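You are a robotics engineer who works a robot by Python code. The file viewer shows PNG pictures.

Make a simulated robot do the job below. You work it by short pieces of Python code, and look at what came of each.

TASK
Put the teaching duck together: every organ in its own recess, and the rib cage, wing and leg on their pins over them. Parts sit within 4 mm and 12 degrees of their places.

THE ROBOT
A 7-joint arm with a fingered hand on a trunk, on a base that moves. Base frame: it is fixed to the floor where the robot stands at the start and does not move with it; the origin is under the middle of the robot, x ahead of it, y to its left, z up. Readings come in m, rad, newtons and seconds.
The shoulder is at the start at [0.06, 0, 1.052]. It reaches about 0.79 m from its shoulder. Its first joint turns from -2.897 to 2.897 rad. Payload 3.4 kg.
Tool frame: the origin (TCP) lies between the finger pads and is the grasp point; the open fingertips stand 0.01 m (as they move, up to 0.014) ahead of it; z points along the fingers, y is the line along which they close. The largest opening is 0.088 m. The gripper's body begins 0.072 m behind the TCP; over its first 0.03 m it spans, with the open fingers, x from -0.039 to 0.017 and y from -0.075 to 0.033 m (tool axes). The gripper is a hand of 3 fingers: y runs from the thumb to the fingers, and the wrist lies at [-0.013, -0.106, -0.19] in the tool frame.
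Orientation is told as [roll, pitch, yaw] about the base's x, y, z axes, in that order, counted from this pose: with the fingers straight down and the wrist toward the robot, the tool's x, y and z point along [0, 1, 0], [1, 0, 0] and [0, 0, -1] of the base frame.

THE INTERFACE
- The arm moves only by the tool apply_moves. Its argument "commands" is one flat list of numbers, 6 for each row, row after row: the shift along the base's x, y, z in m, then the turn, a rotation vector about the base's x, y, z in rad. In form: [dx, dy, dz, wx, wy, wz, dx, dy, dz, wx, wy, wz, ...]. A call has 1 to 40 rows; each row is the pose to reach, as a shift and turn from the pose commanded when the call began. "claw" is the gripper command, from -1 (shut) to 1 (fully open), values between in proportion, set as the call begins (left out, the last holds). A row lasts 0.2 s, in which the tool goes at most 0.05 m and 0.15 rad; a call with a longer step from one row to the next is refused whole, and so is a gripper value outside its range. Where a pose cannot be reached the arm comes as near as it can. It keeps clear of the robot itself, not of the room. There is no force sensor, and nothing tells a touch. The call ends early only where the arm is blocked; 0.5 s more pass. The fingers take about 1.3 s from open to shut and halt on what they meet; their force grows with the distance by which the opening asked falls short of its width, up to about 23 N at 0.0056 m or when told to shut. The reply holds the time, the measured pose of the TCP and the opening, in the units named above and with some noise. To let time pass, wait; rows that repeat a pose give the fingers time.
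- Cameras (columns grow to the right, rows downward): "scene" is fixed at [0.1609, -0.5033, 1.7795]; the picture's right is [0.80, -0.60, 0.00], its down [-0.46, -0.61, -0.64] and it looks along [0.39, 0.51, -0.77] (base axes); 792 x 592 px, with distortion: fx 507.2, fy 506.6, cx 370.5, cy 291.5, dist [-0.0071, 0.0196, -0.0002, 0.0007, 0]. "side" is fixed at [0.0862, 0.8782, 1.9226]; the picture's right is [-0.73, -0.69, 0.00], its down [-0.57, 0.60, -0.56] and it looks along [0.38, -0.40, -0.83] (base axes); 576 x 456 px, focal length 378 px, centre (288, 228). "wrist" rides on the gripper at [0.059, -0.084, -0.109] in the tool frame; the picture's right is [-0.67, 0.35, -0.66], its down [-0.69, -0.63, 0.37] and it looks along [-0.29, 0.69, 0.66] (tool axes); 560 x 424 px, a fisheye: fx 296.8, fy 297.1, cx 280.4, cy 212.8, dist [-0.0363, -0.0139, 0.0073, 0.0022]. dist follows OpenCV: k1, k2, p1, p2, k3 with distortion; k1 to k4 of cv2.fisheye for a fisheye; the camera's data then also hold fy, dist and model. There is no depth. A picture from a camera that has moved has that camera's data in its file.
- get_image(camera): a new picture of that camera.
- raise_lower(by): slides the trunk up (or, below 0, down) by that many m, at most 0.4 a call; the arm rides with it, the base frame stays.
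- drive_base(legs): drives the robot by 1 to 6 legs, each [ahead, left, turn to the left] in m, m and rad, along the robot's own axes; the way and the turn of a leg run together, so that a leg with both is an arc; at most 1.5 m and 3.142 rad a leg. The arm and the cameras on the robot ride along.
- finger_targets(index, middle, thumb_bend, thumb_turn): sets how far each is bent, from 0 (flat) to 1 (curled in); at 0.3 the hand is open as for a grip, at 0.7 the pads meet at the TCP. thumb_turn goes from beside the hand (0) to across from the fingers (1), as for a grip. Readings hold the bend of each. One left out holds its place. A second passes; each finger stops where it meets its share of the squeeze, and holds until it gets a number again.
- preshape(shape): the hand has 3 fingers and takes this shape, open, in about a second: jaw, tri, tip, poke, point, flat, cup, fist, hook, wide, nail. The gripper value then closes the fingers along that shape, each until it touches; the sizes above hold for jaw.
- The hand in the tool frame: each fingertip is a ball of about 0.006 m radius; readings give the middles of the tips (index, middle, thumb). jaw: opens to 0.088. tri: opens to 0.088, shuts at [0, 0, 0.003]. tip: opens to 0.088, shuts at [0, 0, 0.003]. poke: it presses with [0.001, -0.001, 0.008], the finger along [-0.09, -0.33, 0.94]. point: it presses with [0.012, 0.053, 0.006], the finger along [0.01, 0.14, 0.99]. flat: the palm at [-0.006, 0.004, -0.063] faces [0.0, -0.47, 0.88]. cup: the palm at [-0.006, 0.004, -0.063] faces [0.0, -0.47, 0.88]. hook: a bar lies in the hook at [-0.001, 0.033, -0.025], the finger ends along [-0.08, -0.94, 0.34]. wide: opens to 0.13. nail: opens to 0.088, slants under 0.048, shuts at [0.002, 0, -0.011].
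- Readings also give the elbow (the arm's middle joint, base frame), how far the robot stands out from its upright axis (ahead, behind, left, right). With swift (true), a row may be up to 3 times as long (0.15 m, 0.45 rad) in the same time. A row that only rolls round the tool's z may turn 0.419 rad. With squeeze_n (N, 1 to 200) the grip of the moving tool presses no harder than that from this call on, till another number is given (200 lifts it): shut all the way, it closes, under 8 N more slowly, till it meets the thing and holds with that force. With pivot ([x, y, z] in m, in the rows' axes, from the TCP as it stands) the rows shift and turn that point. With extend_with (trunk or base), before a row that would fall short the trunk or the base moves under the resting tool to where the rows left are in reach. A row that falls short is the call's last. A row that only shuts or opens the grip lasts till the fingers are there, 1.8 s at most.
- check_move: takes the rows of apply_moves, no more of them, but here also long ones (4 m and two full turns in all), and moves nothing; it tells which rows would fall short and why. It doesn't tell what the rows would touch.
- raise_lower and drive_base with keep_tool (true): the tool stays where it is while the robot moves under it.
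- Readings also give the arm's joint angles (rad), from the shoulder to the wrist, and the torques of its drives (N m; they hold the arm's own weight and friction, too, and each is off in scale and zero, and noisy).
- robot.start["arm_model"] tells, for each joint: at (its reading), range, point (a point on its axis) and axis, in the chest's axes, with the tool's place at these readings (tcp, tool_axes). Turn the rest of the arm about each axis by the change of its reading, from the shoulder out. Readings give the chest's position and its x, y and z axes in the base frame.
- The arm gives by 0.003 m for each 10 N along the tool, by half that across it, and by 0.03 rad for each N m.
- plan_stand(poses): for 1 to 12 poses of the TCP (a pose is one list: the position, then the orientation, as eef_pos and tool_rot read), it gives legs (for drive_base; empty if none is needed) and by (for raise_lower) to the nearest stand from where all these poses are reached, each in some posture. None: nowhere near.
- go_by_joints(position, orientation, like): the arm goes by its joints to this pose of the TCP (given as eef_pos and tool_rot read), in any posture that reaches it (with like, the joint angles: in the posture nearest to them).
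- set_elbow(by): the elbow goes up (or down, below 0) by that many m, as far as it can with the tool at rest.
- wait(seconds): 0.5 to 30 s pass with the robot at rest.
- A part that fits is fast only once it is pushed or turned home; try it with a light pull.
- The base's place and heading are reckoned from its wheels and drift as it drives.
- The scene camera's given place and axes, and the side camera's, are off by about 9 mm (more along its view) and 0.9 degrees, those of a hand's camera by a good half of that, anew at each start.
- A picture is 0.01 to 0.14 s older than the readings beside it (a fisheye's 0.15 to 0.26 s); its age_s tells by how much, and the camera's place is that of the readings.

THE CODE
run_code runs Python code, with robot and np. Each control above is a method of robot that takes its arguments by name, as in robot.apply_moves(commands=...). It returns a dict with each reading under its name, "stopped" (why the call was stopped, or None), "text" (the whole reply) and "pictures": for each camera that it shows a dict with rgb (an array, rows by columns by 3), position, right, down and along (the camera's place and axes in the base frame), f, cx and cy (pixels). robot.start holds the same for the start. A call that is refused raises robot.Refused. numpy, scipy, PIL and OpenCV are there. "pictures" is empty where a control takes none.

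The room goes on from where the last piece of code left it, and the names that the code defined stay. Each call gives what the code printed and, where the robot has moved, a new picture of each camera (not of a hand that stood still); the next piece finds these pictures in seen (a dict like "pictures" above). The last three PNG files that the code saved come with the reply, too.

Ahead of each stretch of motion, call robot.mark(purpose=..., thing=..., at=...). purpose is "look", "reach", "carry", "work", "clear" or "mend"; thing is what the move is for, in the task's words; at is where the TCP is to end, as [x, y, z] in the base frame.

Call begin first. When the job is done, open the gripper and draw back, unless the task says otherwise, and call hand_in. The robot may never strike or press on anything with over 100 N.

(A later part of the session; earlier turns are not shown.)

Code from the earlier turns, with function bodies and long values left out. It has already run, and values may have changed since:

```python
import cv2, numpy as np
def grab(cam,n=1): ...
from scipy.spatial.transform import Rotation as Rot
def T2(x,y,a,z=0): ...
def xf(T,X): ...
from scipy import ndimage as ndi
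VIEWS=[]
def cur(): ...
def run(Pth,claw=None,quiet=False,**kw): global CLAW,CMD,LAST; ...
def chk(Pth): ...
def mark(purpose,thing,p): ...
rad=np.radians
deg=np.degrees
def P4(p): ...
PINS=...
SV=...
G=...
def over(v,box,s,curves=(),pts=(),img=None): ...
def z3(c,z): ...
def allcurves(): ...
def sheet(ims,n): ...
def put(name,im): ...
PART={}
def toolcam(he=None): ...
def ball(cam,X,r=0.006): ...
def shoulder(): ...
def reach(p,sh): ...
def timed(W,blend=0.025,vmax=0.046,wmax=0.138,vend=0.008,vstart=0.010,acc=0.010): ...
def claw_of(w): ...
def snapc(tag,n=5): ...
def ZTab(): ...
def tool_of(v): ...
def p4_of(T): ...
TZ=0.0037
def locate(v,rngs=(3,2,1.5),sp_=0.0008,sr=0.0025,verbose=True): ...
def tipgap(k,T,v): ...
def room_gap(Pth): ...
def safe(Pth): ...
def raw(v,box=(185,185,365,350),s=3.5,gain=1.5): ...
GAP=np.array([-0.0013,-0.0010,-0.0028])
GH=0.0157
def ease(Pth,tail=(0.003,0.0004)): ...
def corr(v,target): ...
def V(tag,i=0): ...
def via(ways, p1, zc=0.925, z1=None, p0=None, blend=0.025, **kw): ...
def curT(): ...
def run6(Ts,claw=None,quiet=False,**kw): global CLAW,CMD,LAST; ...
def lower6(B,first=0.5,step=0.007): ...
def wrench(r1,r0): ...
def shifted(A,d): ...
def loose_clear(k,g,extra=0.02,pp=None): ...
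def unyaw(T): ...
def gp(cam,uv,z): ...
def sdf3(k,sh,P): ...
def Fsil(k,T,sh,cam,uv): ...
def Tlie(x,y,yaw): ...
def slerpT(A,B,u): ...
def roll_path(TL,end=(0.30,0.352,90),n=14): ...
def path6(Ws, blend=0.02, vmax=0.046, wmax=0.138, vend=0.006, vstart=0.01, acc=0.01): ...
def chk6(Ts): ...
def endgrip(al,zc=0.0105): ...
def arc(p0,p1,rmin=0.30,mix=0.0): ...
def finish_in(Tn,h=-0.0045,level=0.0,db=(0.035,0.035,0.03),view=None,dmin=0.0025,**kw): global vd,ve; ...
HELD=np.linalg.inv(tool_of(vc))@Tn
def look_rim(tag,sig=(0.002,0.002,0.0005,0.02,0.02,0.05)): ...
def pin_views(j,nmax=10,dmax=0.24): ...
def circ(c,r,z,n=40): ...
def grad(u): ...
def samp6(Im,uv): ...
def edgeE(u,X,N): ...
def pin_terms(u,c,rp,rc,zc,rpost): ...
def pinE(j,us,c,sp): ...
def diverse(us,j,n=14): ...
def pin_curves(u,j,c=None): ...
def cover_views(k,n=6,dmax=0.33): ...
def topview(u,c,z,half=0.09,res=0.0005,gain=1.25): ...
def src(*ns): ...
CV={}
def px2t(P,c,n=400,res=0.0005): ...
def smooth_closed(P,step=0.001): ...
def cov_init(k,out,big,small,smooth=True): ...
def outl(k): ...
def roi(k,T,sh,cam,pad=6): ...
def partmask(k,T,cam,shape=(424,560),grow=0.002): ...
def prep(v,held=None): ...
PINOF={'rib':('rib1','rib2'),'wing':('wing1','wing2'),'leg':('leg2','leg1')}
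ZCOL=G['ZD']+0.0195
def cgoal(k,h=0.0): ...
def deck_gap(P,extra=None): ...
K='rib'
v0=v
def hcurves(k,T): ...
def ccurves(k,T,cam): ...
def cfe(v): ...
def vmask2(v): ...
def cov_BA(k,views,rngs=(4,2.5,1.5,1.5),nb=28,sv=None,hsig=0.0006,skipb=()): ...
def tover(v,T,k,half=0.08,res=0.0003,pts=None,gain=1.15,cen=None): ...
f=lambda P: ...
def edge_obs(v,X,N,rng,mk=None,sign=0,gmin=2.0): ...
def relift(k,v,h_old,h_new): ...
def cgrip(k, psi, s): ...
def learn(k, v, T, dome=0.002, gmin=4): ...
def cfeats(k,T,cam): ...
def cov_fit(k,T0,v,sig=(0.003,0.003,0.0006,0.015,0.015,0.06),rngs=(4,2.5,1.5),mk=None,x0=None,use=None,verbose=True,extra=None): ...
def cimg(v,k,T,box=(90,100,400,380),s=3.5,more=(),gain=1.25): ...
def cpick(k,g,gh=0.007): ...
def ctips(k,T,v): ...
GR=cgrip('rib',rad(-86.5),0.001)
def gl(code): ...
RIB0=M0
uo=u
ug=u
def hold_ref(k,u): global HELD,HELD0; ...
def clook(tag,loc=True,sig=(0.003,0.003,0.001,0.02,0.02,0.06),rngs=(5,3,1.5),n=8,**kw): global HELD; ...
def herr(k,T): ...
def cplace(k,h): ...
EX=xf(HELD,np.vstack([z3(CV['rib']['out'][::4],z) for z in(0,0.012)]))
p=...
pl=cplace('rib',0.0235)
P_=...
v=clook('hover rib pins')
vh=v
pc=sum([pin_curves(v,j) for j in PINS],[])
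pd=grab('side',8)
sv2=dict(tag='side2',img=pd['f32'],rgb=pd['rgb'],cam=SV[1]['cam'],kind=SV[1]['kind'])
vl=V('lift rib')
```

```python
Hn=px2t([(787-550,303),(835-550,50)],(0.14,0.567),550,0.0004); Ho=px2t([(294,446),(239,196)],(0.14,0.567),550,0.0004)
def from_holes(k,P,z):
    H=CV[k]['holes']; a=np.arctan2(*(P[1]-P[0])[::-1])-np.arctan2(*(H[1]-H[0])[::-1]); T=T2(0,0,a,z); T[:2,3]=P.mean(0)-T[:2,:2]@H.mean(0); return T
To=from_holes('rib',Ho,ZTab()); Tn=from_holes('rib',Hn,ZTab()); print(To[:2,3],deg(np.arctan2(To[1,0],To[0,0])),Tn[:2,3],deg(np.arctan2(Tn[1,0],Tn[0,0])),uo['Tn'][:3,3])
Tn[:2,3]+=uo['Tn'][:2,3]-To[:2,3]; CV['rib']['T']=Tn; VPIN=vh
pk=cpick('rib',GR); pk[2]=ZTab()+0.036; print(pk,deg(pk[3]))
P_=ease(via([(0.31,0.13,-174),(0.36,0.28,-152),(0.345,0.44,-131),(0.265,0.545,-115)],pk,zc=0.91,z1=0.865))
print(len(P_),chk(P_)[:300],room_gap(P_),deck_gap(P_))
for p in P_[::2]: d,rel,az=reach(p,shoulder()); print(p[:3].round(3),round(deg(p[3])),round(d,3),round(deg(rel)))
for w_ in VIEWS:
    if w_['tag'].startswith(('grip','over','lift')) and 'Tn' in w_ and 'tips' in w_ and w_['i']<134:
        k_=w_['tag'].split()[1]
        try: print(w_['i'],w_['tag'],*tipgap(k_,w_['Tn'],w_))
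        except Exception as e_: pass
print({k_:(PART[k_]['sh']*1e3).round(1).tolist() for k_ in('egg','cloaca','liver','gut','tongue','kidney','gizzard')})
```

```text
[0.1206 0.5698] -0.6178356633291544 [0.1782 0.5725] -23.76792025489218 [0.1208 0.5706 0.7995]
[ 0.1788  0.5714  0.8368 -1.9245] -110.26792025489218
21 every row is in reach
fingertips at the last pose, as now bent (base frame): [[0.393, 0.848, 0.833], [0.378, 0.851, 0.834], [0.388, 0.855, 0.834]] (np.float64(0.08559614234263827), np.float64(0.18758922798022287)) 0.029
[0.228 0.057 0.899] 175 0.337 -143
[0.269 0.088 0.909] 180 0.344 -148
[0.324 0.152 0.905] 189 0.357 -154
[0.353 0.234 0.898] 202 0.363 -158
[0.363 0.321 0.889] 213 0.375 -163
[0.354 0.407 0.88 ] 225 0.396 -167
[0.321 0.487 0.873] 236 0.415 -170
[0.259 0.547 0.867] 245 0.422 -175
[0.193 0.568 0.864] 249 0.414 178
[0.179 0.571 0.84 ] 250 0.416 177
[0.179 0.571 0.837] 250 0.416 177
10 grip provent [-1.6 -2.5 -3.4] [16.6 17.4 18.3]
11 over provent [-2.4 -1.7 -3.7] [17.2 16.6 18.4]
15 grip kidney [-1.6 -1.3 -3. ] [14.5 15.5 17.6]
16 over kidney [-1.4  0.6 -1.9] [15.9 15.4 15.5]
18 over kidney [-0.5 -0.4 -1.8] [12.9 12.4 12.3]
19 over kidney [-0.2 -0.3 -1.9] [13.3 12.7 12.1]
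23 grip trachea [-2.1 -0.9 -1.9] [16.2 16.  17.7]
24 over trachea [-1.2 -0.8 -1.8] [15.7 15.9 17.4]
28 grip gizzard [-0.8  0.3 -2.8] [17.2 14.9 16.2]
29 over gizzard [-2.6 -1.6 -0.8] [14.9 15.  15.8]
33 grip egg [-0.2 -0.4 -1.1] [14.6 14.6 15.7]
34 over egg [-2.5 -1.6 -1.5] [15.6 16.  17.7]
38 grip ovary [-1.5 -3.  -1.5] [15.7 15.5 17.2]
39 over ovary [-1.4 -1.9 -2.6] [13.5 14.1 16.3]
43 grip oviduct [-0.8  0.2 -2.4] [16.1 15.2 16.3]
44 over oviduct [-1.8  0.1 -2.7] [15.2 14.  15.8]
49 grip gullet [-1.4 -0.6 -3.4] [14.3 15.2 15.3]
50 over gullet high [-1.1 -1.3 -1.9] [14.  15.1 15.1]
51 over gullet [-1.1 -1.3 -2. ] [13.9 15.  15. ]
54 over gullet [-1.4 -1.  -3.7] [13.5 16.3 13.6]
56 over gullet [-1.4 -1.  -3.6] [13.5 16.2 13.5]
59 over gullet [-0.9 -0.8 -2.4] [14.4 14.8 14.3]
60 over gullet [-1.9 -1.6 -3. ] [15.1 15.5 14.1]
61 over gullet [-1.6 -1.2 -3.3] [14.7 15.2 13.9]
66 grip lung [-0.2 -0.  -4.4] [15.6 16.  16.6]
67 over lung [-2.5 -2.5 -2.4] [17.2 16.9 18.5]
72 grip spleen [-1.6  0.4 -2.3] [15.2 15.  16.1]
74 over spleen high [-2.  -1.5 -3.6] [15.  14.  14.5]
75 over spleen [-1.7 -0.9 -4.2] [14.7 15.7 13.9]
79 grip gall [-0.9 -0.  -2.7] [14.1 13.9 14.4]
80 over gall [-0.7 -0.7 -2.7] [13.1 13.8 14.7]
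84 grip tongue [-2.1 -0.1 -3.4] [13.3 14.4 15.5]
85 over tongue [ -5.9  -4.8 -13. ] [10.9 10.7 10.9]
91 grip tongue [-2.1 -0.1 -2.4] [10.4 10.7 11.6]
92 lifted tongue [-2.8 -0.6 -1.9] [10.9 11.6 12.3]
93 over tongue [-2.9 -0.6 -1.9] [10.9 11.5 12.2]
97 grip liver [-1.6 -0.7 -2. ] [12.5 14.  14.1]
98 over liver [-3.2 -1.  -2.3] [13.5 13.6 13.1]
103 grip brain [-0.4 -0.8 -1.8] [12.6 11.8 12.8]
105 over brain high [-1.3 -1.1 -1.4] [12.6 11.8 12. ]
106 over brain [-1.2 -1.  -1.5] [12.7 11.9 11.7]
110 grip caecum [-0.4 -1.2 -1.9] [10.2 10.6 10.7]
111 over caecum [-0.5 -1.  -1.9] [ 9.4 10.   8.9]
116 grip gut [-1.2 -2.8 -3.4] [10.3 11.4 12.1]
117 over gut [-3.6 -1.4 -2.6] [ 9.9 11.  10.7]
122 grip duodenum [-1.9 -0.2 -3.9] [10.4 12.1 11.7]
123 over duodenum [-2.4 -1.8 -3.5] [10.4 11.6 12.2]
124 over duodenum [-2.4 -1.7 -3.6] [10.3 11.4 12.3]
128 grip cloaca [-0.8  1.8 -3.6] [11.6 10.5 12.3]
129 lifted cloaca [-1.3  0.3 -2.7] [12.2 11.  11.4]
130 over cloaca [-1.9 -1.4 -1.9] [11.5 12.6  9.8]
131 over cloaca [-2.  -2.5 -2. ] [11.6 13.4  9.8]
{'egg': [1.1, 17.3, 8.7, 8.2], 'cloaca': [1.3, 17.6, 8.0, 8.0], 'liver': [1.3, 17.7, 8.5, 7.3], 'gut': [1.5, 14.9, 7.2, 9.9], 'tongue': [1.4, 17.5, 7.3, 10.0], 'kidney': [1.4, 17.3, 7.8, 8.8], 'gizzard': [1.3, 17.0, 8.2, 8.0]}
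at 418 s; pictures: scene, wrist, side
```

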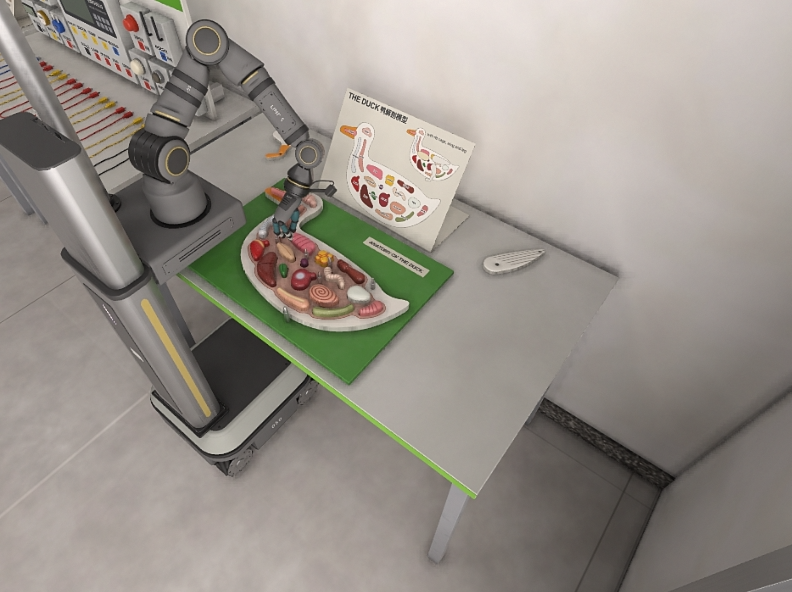

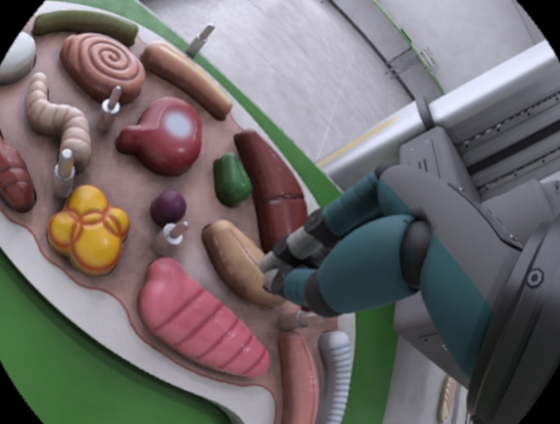

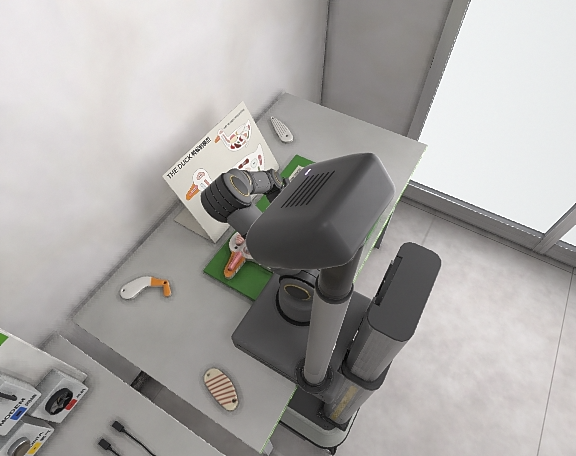

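```python
def nrmimg(v):
    L=np.log(v['img'][...,1]+8); L=ndi.gaussian_filter(L,0.7)-ndi.gaussian_filter(L,6); return L.astype(np.float32)
def flow(a,b,p,h=9):
    A=nrmimg(a); B=nrmimg(b); yy,xx=np.mgrid[-h:h+1,-h:h+1]; w=np.exp(-(xx**2+yy**2)/(0.8*h*h)).ravel(); d=np.zeros(2)
    S=lambda I,q:ndi.map_coordinates(I,[yy+q[1],xx+q[0]],order=3).ravel(); ref=S(A,p)
    for it in range(25):
        cur_=S(B,p+d); gx=S(B,p+d+[.5,0])-S(B,p+d-[.5,0]); gy=S(B,p+d+[0,.5])-S(B,p+d-[0,.5]); J=np.c_[gx,gy,cur_,np.ones(len(gx))]*w[:,None]
        d=d+np.clip(np.linalg.solve(J.T@J+np.diag([1e-4,1e-4,1e-6,1e-6]),J.T@((ref-cur_)*w))[:2],-.5,.5)
    return d
tc=toolcam(); Hh=np.linalg.inv(tool_of(ug))@ug['Tn']
def tz(uv,z): d=tc.ray(np.array([uv],float))[0]; return tc.C+d*(z-tc.C[2])/d[2]
for nm,p,z in [('hole',(198,214),-0.002),('near stripe1',(203,262),-0.0015),('near stripe2',(222,282),-0.0015),('near stripe3',(240,300),-0.0015),('far stripe1',(265,212),-0.0015),('far stripe2',(283,226),-0.0015),('far stripe3',(300,244),-0.0015),('index knuckle',(303,210),-0.008),('middle knuckle',(326,228),-0.008),('thumb nail',(240,338),0.004),('thumb knuckle',(254,328),-0.008),('thumb mid',(312,322),-0.035),('palm',(420,235),-0.07)]:
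    p=np.array(p,float); d=flow(ug,vl,p,8); print(nm.ljust(15),d.round(2),'mm at const z',((tz(p+d,z)-tz(p,z))*1e3).round(2)[:2],'at',(tz(p,z)*1e3).round(0))
print(wrench(vl['p']['r'],v0['p']['r']) if 'joint torques' in vl['p']['r'] else vl['p']['r'].keys())
print([ (w_['tag'],w_['p']['r'].get('time'),w_['p']['r'].get('bend'),w_['p']['r'].get('width')) for w_ in(uo,ug,vl)])
def tipcircles(v): return [(ball(tc,t_),(0,255,255),True) for t_ in v['tips']]
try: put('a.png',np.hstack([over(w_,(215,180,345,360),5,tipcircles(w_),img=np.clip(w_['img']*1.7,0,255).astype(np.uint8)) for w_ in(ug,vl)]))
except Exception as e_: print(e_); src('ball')
```

```text
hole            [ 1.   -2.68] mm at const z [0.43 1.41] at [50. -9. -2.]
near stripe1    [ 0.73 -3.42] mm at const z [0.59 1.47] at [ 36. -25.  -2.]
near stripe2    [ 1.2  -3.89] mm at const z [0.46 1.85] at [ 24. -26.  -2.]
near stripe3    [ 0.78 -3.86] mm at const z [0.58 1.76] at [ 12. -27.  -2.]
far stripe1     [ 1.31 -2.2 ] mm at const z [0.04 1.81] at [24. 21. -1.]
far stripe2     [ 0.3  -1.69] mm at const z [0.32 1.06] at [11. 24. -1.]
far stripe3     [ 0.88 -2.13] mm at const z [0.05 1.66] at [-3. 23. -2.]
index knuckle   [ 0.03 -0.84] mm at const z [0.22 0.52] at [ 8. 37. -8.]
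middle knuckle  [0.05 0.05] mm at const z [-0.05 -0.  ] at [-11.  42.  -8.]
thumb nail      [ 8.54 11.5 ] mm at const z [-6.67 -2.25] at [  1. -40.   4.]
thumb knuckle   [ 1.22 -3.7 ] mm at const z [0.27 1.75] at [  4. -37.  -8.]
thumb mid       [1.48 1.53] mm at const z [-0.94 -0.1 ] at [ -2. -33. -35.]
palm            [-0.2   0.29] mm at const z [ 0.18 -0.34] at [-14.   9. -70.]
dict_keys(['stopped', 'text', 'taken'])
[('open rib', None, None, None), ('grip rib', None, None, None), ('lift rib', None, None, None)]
at 418 s; pictures: a.png
```

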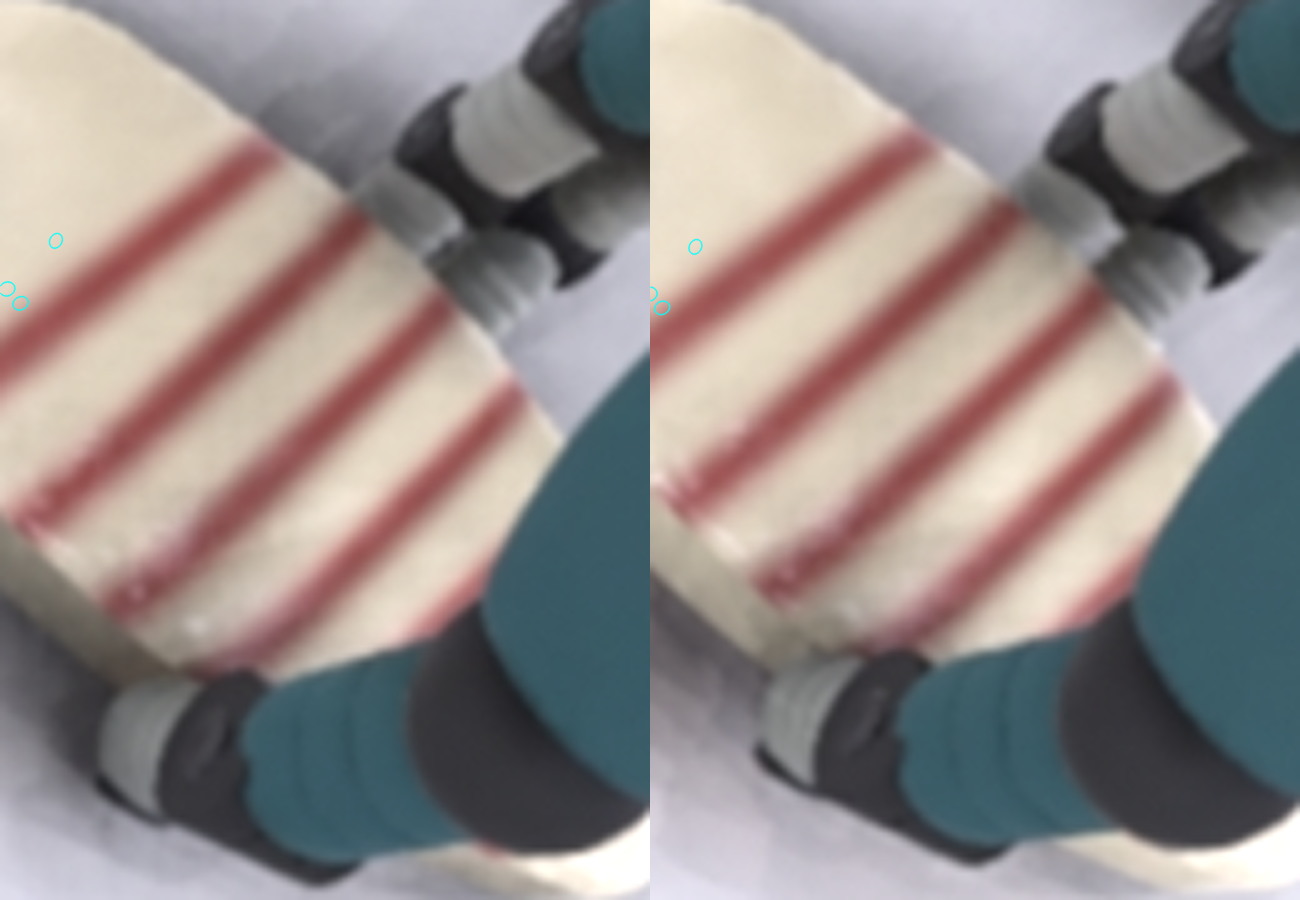

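```python
mark('mend','rib cage',pk); safe(P_); r=run(P_,claw=claw_of(0.072),squeeze_n=5); print(r['fingertips']); rH=r
v=snapc('hover rib 2',8); prep(v); CV['rib']['tex']=learn('rib',v0,T2(*RIB0['T'][:2,3],0,ZTab()))
T=cov_fit('rib',CV['rib']['T'],v,sig=(0.003,0.003,0.002,0.004,0.004,0.06),rngs=(7,5,3,1.5,1.5)); v1=v; print(T[:3,3],*ctips('rib',T,v))
put('a.png',cimg(v,'rib',T,box=(120,150,380,390)))
```

```text
t 422.9 rows 21 stop None err mm [-0.6 -0.2  0.2] rot [ 0.001 -0.003 -0.004] w 0.0728 q [-1.677, 0.862, -0.483, 1.778, 0.382, 1.274, 2.908] chest z 1.1083
[[0.0053, 0.0421, 0.0036], [-0.0095, 0.0428, 0.0027], [-0.0008, -0.0426, 0.0032]]
cov_fit rib d mm [ 0.43 -0.03 -0.42] deg [-0.15  0.08  1.11] {0: (200, 0.17), 1: (62, 0.55), 3: (16, 0.16), 4: (714, 0.44)} sd [0.07 0.07 0.15 0.15 0.13 0.11]
[0.1789 0.5732 0.8004] [7.9 8.6 7. ] [32.  32.8 32.6]
at 423 s; pictures: scene, wrist, side, a.png
```

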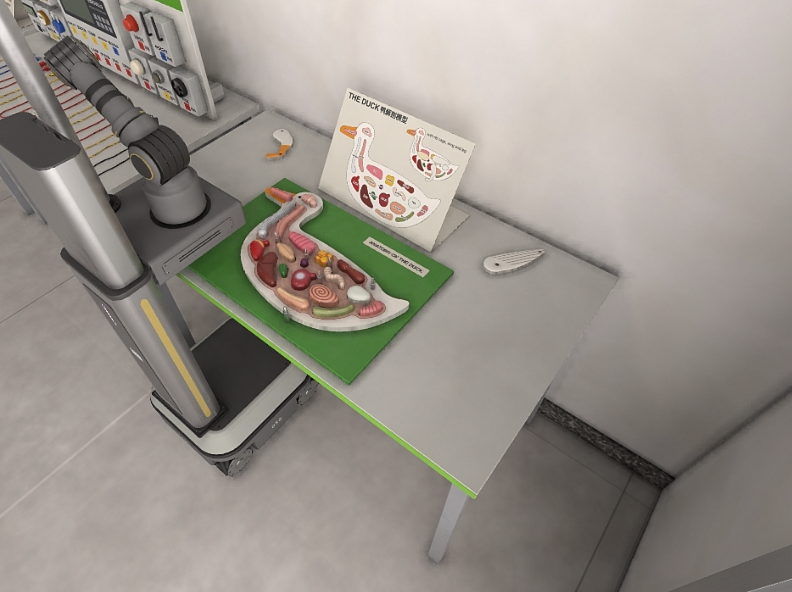

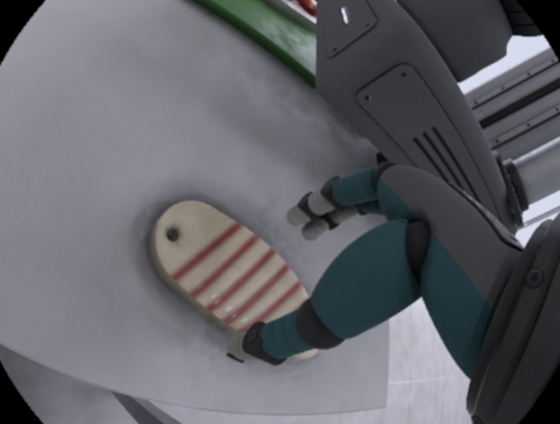

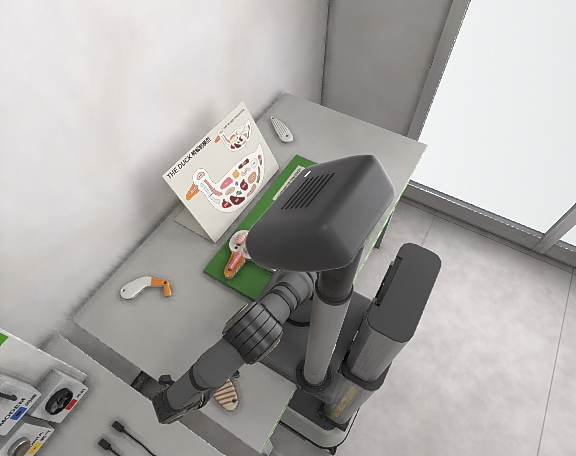

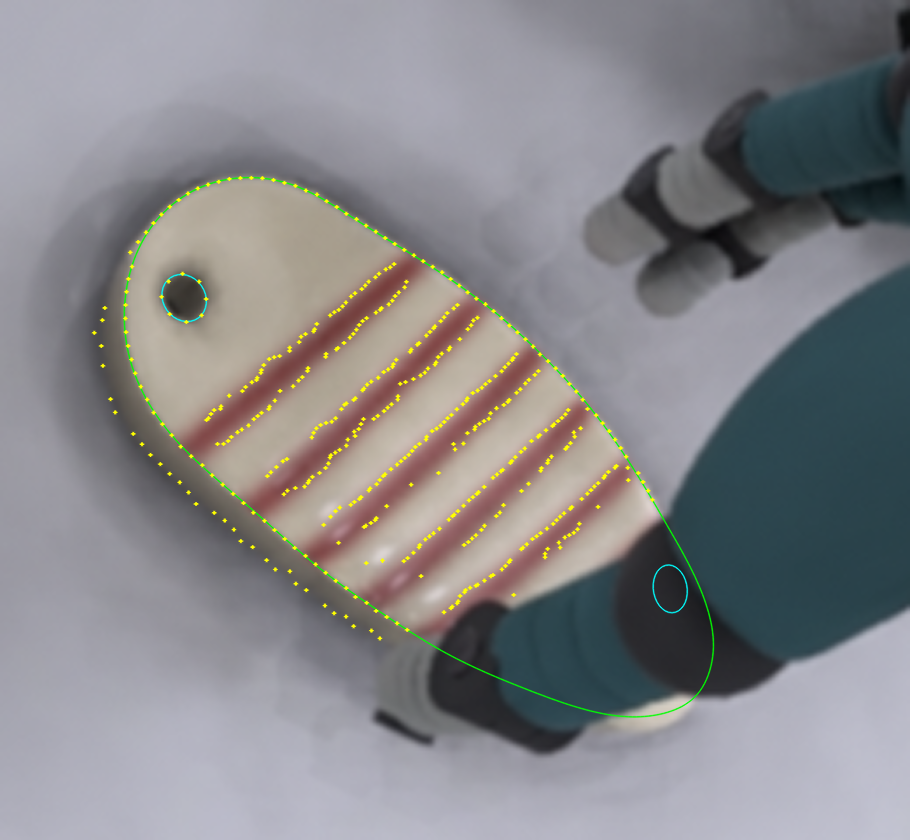

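```python
def tiltx(T,a): T=T.copy(); T[:3,:3]=T[:3,:3]@Rot.from_rotvec([a,0,0]).as_matrix(); return T
T=v1['Tn']; CV['rib']['T']=T2(T[0,3],T[1,3],np.arctan2(T[1,0],T[0,0]),T[2,3]); GR=cgrip('rib',rad(-86.5),0.001); pk=cpick('rib',GR); tg=corr(v1,pk); tg[2]=cur()[2]-0.0268; print(tg,cur())
B=tiltx(P4(tg),rad(-1.2)); Ts=lower6(B); print(chk6(Ts)[:30]); mark('mend','rib cage',tg); r1=run6(Ts); print(wrench(r1,rH),r1['fingertips'])
u=snapc('open rib 2',8); prep(u,('rib',CV['rib']['T']))
T=cov_fit('rib',CV['rib']['T'],u,sig=(0.003,0.003,0.002,0.006,0.006,0.02),rngs=(4,2.5,1.5)); print('tips',*ctips('rib',T,u),tool_of(u)[:3,3]); uo=u
put('a.png',raw(u,box=(200,180,345,380),s=4.5,gain=1.6))
```

```text
[ 0.1793  0.5708  0.81   -1.9009] [ 0.1788  0.5714  0.8368 -1.9245]
every row is in reach
fingerti
t 424.2 rows 5 stop None err mm [ 0.2 -1.1 -0.7] rot [-0.001 -0.005 -0.   ] w 0.0728 chest z 1.1083
(array([-0. , -0.1,  1.3]), array([-0.08, -0.74,  0.03,  0.26,  0.  , -0.03,  0.  ]), array([ 1.28,  2.78, -1.24, -0.85,  0.32, -0.08])) [[0.0053, 0.0421, 0.0036], [-0.0095, 0.0428, 0.0027], [-0.0016, -0.0424, 0.003]]
cov_fit rib d mm [-0.84 -0.17  0.05] deg [-0.18  0.22 -0.23] {0: (193, 0.29), 1: (53, 0.4), 3: (16, 0.38), 4: (590, 0.52)} sd [0.06 0.07 0.12 0.14 0.13 0.1 ]
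tips [8.7 9.5 6. ] [6.1 6.9 5.2] [0.1788 0.5704 0.8094]
at 424 s; pictures: scene, wrist, side, a.png
```

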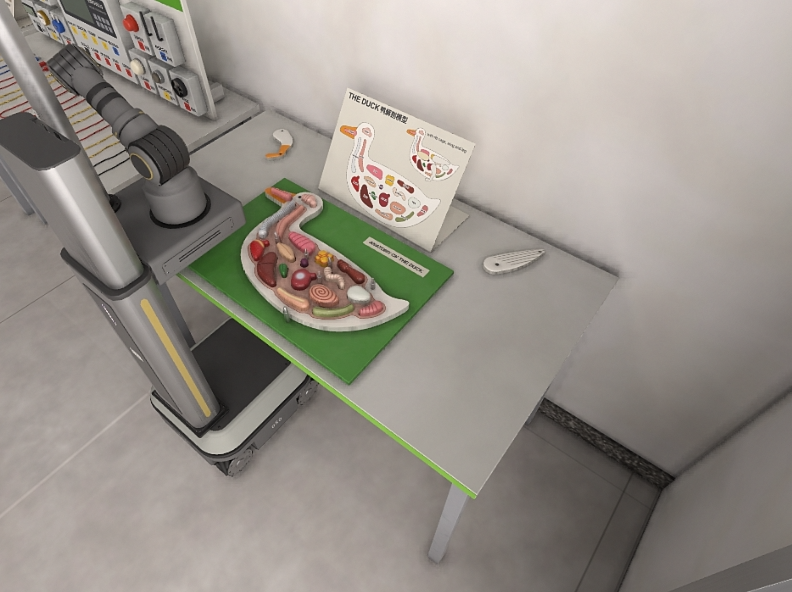

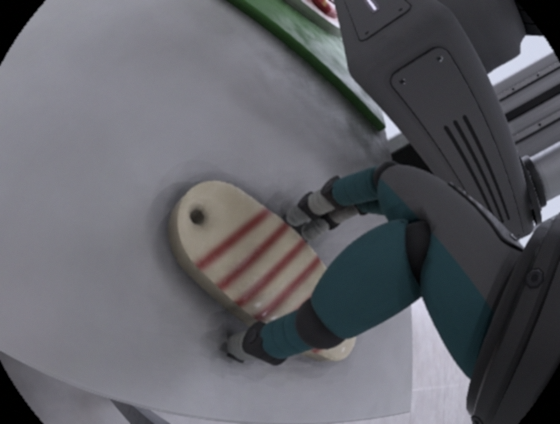

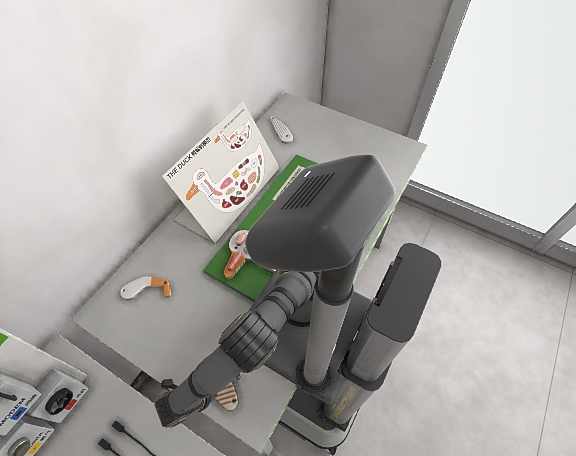

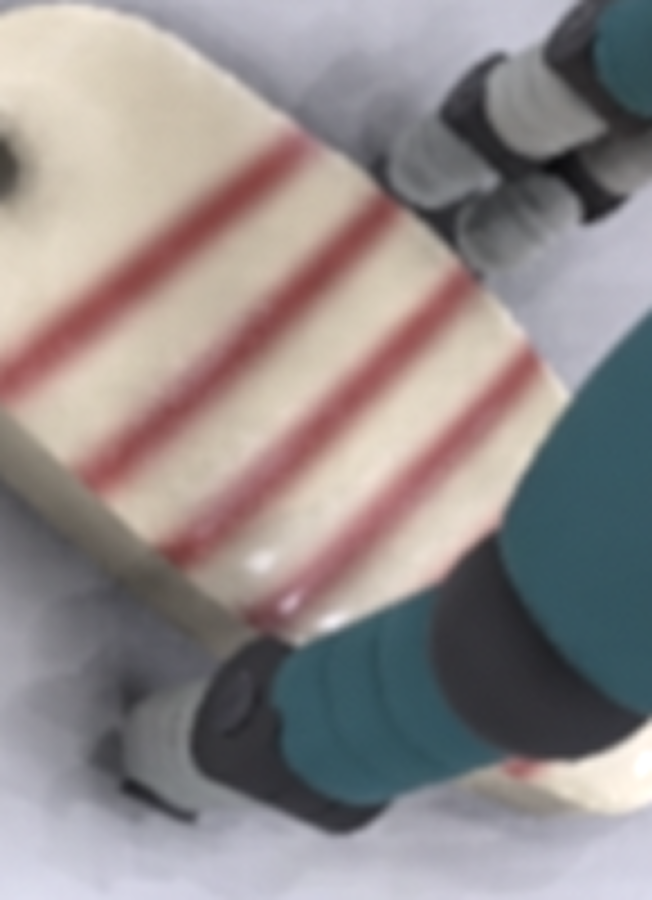

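```python
r=run6([curT()],claw=-1,squeeze_n=5); print(r['fingertips'],r['bend'],wrench(r,r1)[0])
u=snapc('grip rib 2',8); prep(u,('rib',CV['rib']['T']))
T=cov_fit('rib',uo['Tn'],u,sig=(0.003,0.003,0.001,0.006,0.006,0.06),rngs=(6,4,2.5,1.5)); print('tips',*ctips('rib',T,u)); ug=u; hold_ref('rib',ug)
A=curT(); r=run6([shifted(A,[0,0,z]) for z in(0,0.003,0.0066,0.007,0.007)]); print(r['fingertips'],r['bend'])
va=clook('lift rib 2',loc=False,rngs=(3,1.5))
LAST=robot.wait(seconds=2); print(LAST['time'],LAST['fingertips'],LAST['bend'],LAST['width'])
vb=clook('wait rib 2',loc=False,rngs=(3,1.5))
put('a.png',np.hstack([raw(w_,box=(215,180,345,360),s=3.4,gain=1.6) for w_ in(ug,va,vb)]))
```

```text
t 425.0 rows 1 stop None err mm [ 0.5 -1.  -0.3] rot [ 0.003 -0.005 -0.   ] w 0.0575 chest z 1.1083
[[0.005, 0.0344, 0.0036], [-0.0095, 0.0332, 0.0028], [0.0002, -0.0372, 0.002]] [0.44, 0.45, 0.44, 0.99] [ 0.5  1.  -0.2]
cov_fit rib d mm [0.36 0.01 0.38] deg [-0.05 -0.03  0.23] {0: (175, 0.29), 1: (56, 0.43), 3: (16, 0.32), 4: (538, 0.5)} sd [0.06 0.07 0.12 0.14 0.13 0.1 ]
tips [ 0.6 -0.5  1.2] [5.9 6.6 6.6]
t 426.2 rows 5 stop None err mm [ 1.2 -1.  -1.5] rot [-0.003 -0.005 -0.001] w 0.0546 chest z 1.1083
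[[0.0041, 0.0307, 0.0044], [-0.0093, 0.0316, 0.0024], [0.0001, -0.0335, 0.0026]] [0.47, 0.47, 0.44, 0.99]
cov_fit rib d mm [ 0.44  0.3  -0.7 ] deg [-0.17  1.31 -0.89] {0: (178, 0.29), 1: (68, 0.24), 3: (16, 0.33), 4: (469, 0.44)} sd [0.06 0.07 0.12 0.16 0.14 0.1 ]
in hand since grip: mm [-0.  -0.3  0.7] deg [-0.6 -1.2  0.9] tips [-2.9 -1.7 -2.8] [5.5 7.2 7.1]
428.2 [[0.0041, 0.0307, 0.0044], [-0.0093, 0.0316, 0.0024], [0.0001, -0.0335, 0.0026]] [0.47, 0.47, 0.44, 0.99] 0.0546
cov_fit rib d mm [-0.04 -0.01 -0.13] deg [-0.15  0.22 -0.12] {0: (176, 0.31), 1: (69, 0.21), 3: (16, 0.35), 4: (473, 0.45)} sd [0.06 0.07 0.12 0.16 0.14 0.1 ]
in hand since grip: mm [-0.1 -0.2  0.8] deg [-0.8 -1.4  1. ] tips [-3.  -1.7 -2.8] [5.6 7.2 7.4]
at 428 s; pictures: scene, wrist, side, a.png
```

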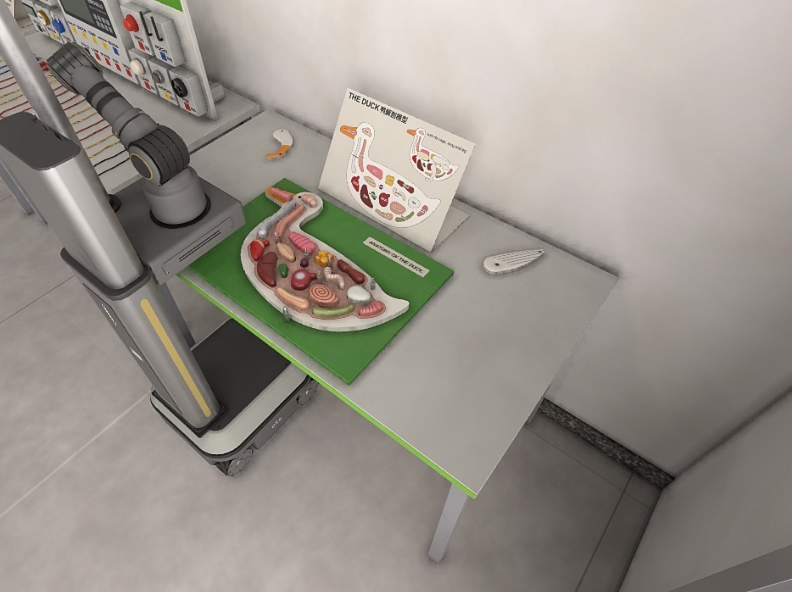

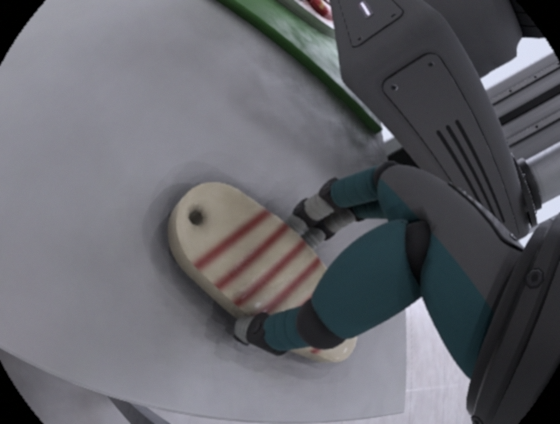

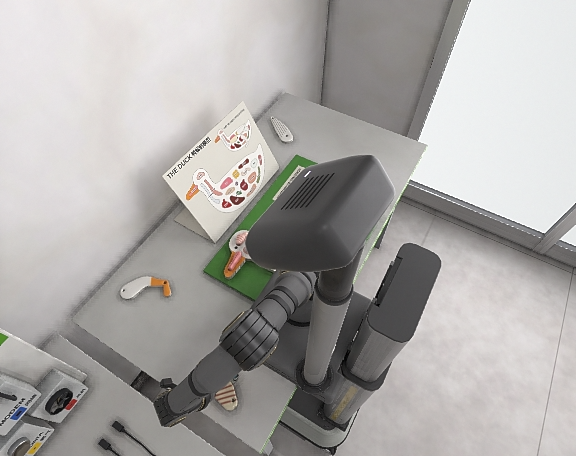

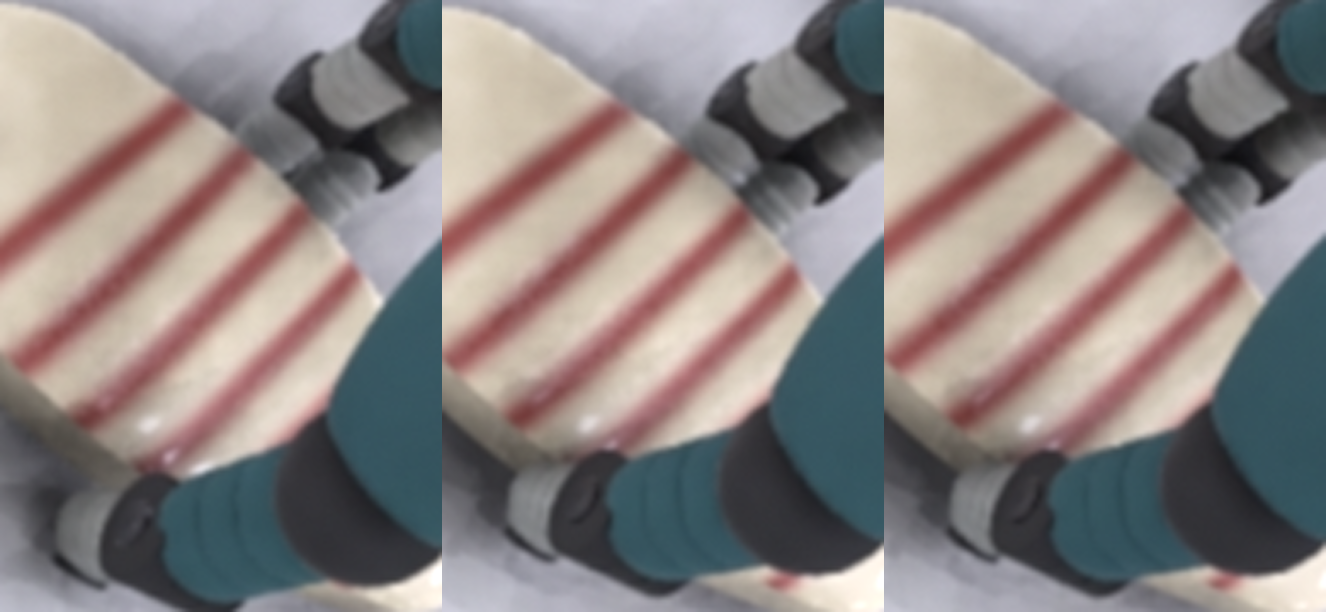

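```python
from scipy.spatial.transform import Slerp
def tilted(P,Tend=None):
    A=curT(); Ra=P4(p4_of(A))[:3,:3].T@A[:3,:3]; Rb=Ra if Tend is None else P4(p4_of(Tend))[:3,:3].T@Tend[:3,:3]
    S=Slerp([0,1],Rot.from_matrix([Ra,Rb])); Ts=[]
    for i,p in enumerate(P): T=P4(p); T[:3,:3]=T[:3,:3]@S(min(1,(i+1)/max(1,len(P)-3))).as_matrix(); Ts.append(T)
    return Ts
print({k_:v_ for k_,v_ in G.items() if not hasattr(v_,'__len__') or len(v_)<8})
p0=cur(); print(p0)
W=np.array([p0,[0.26,0.548,0.821,rad(-116)],[0.315,0.495,0.823,rad(-125)],[0.345,0.44,0.825,rad(-132)]]); W[:,3]=np.unwrap(W[:,3])
P_=ease(timed(W,blend=0.03,vmax=0.028,wmax=0.08,vstart=0.005,acc=0.005,vend=0.005),tail=(0.0004,)); EX=xf(HELD,np.vstack([z3(CV['rib']['out'][::4],z) for z in(0,0.012)]))
print(len(P_),deck_gap(P_,EX),room_gap(P_),'lowest y of plate',min(xf(P4(p),EX)[:,1].min() for p in P_)); Ts=tilted(P_); print(chk6(Ts)[:22])
```

```text
{'ZD': np.float64(0.8327887026492327), 'ZB': np.float64(0.8131827726074998), 'ZT': np.float64(0.8007724663266599), 'bx0': np.float64(0.02702858365184275), 'bx1': np.float64(0.44522520862777226), 'by0': np.float64(-0.30857503818977916), 'by1': np.float64(0.30857423668991474), 'lx0': np.float64(0.37601556761309096), 'lx1': np.float64(0.4058340914682162), 'ly0': np.float64(-0.25966705887649333), 'ly1': np.float64(-0.060248755534221564), 'ty0': -0.643, 'tx0': 0.0, 'ty1': 0.644, 'ta': 0.0, 'ZL': np.float64(0.8149521269721685)}
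[ 0.1793  0.5708  0.817  -1.9009]
13 0.032 (np.float64(0.24571709622500834), np.float64(0.21147383177167192)) lowest y of plate 0.39387684792764277
every row is in reach
at 428 s; pictures: scene, wrist, side
```

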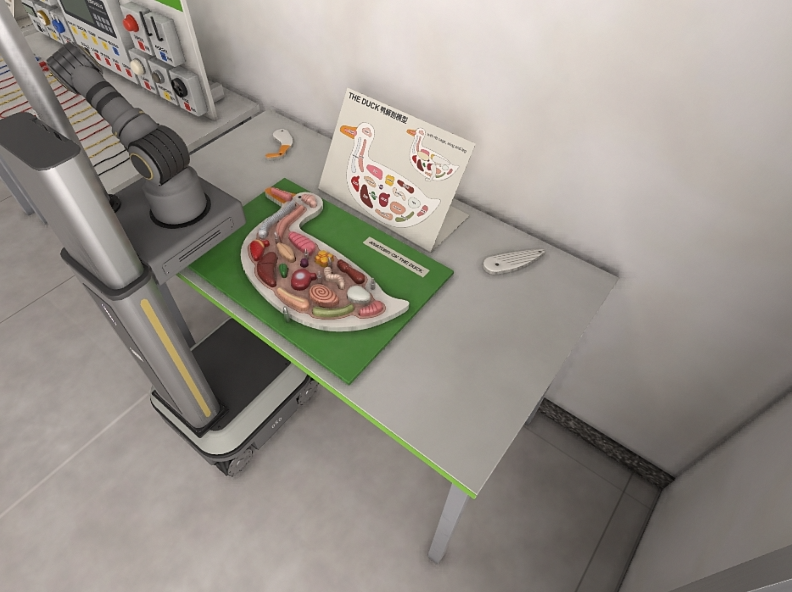

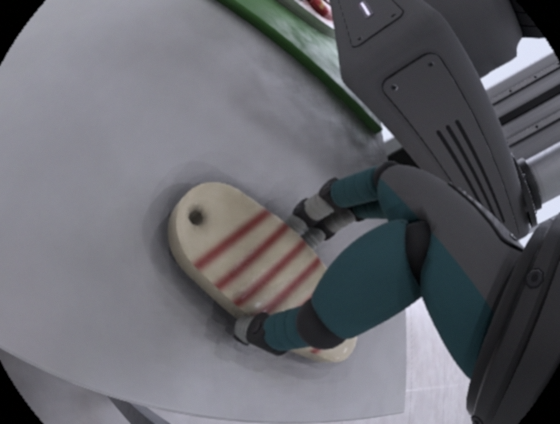

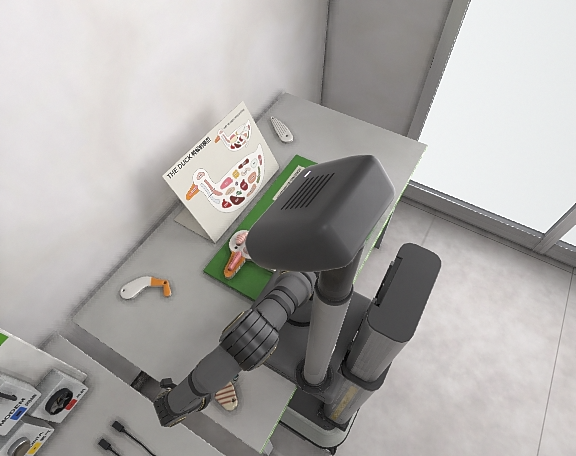

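```python
W=np.array([p0,p0+[0.008,-0.001,0.006,0],[0.26,0.548,0.825,rad(-116)],[0.315,0.495,0.826,rad(-125)],[0.345,0.44,0.828,rad(-132)]]); W[:,3]=np.unwrap(W[:,3])
P_=ease(timed(W,blend=0.012,vmax=0.028,wmax=0.08,vstart=0.005,acc=0.005,vend=0.005),tail=(0.0004,)); Ts=tilted(P_)
mark('carry','rib cage',cplace('rib',0.0235)); r=run6(Ts); print(r['fingertips'],r['bend'])
vc=clook('mid rib 2',loc=False,rngs=(4,2.5,1.5))
put('a.png',np.hstack([raw(w_,box=(160,160,365,375),s=3.2,gain=1.5) for w_ in(vb,vc)]))
```

```text
t 431.4 rows 13 stop None err mm [ 1.2 -0.7  0.1] rot [-0.002  0.002 -0.002] w 0.0001 chest z 1.1083
[[0.0049, 0.0027, 0.003], [-0.0089, 0.0016, 0.0027], [0.0007, -0.004, 0.0018]] [0.69, 0.71, 0.7, 1.0]
cov_fit rib d mm [-1.28  2.57  0.14] deg [-0.02  0.07 -0.54] {0: (7, 0.64), 4: (25, 0.56)} sd [0.69 0.45 0.96 1.14 1.14 1.64]
in hand since grip: mm [-2.8 -1.2  0.7] deg [-0.9 -1.4  1.5] tips [-29.6 -30.8 -33.3] [7.  6.8 8. ]
at 431 s; pictures: scene, wrist, side, a.png
```

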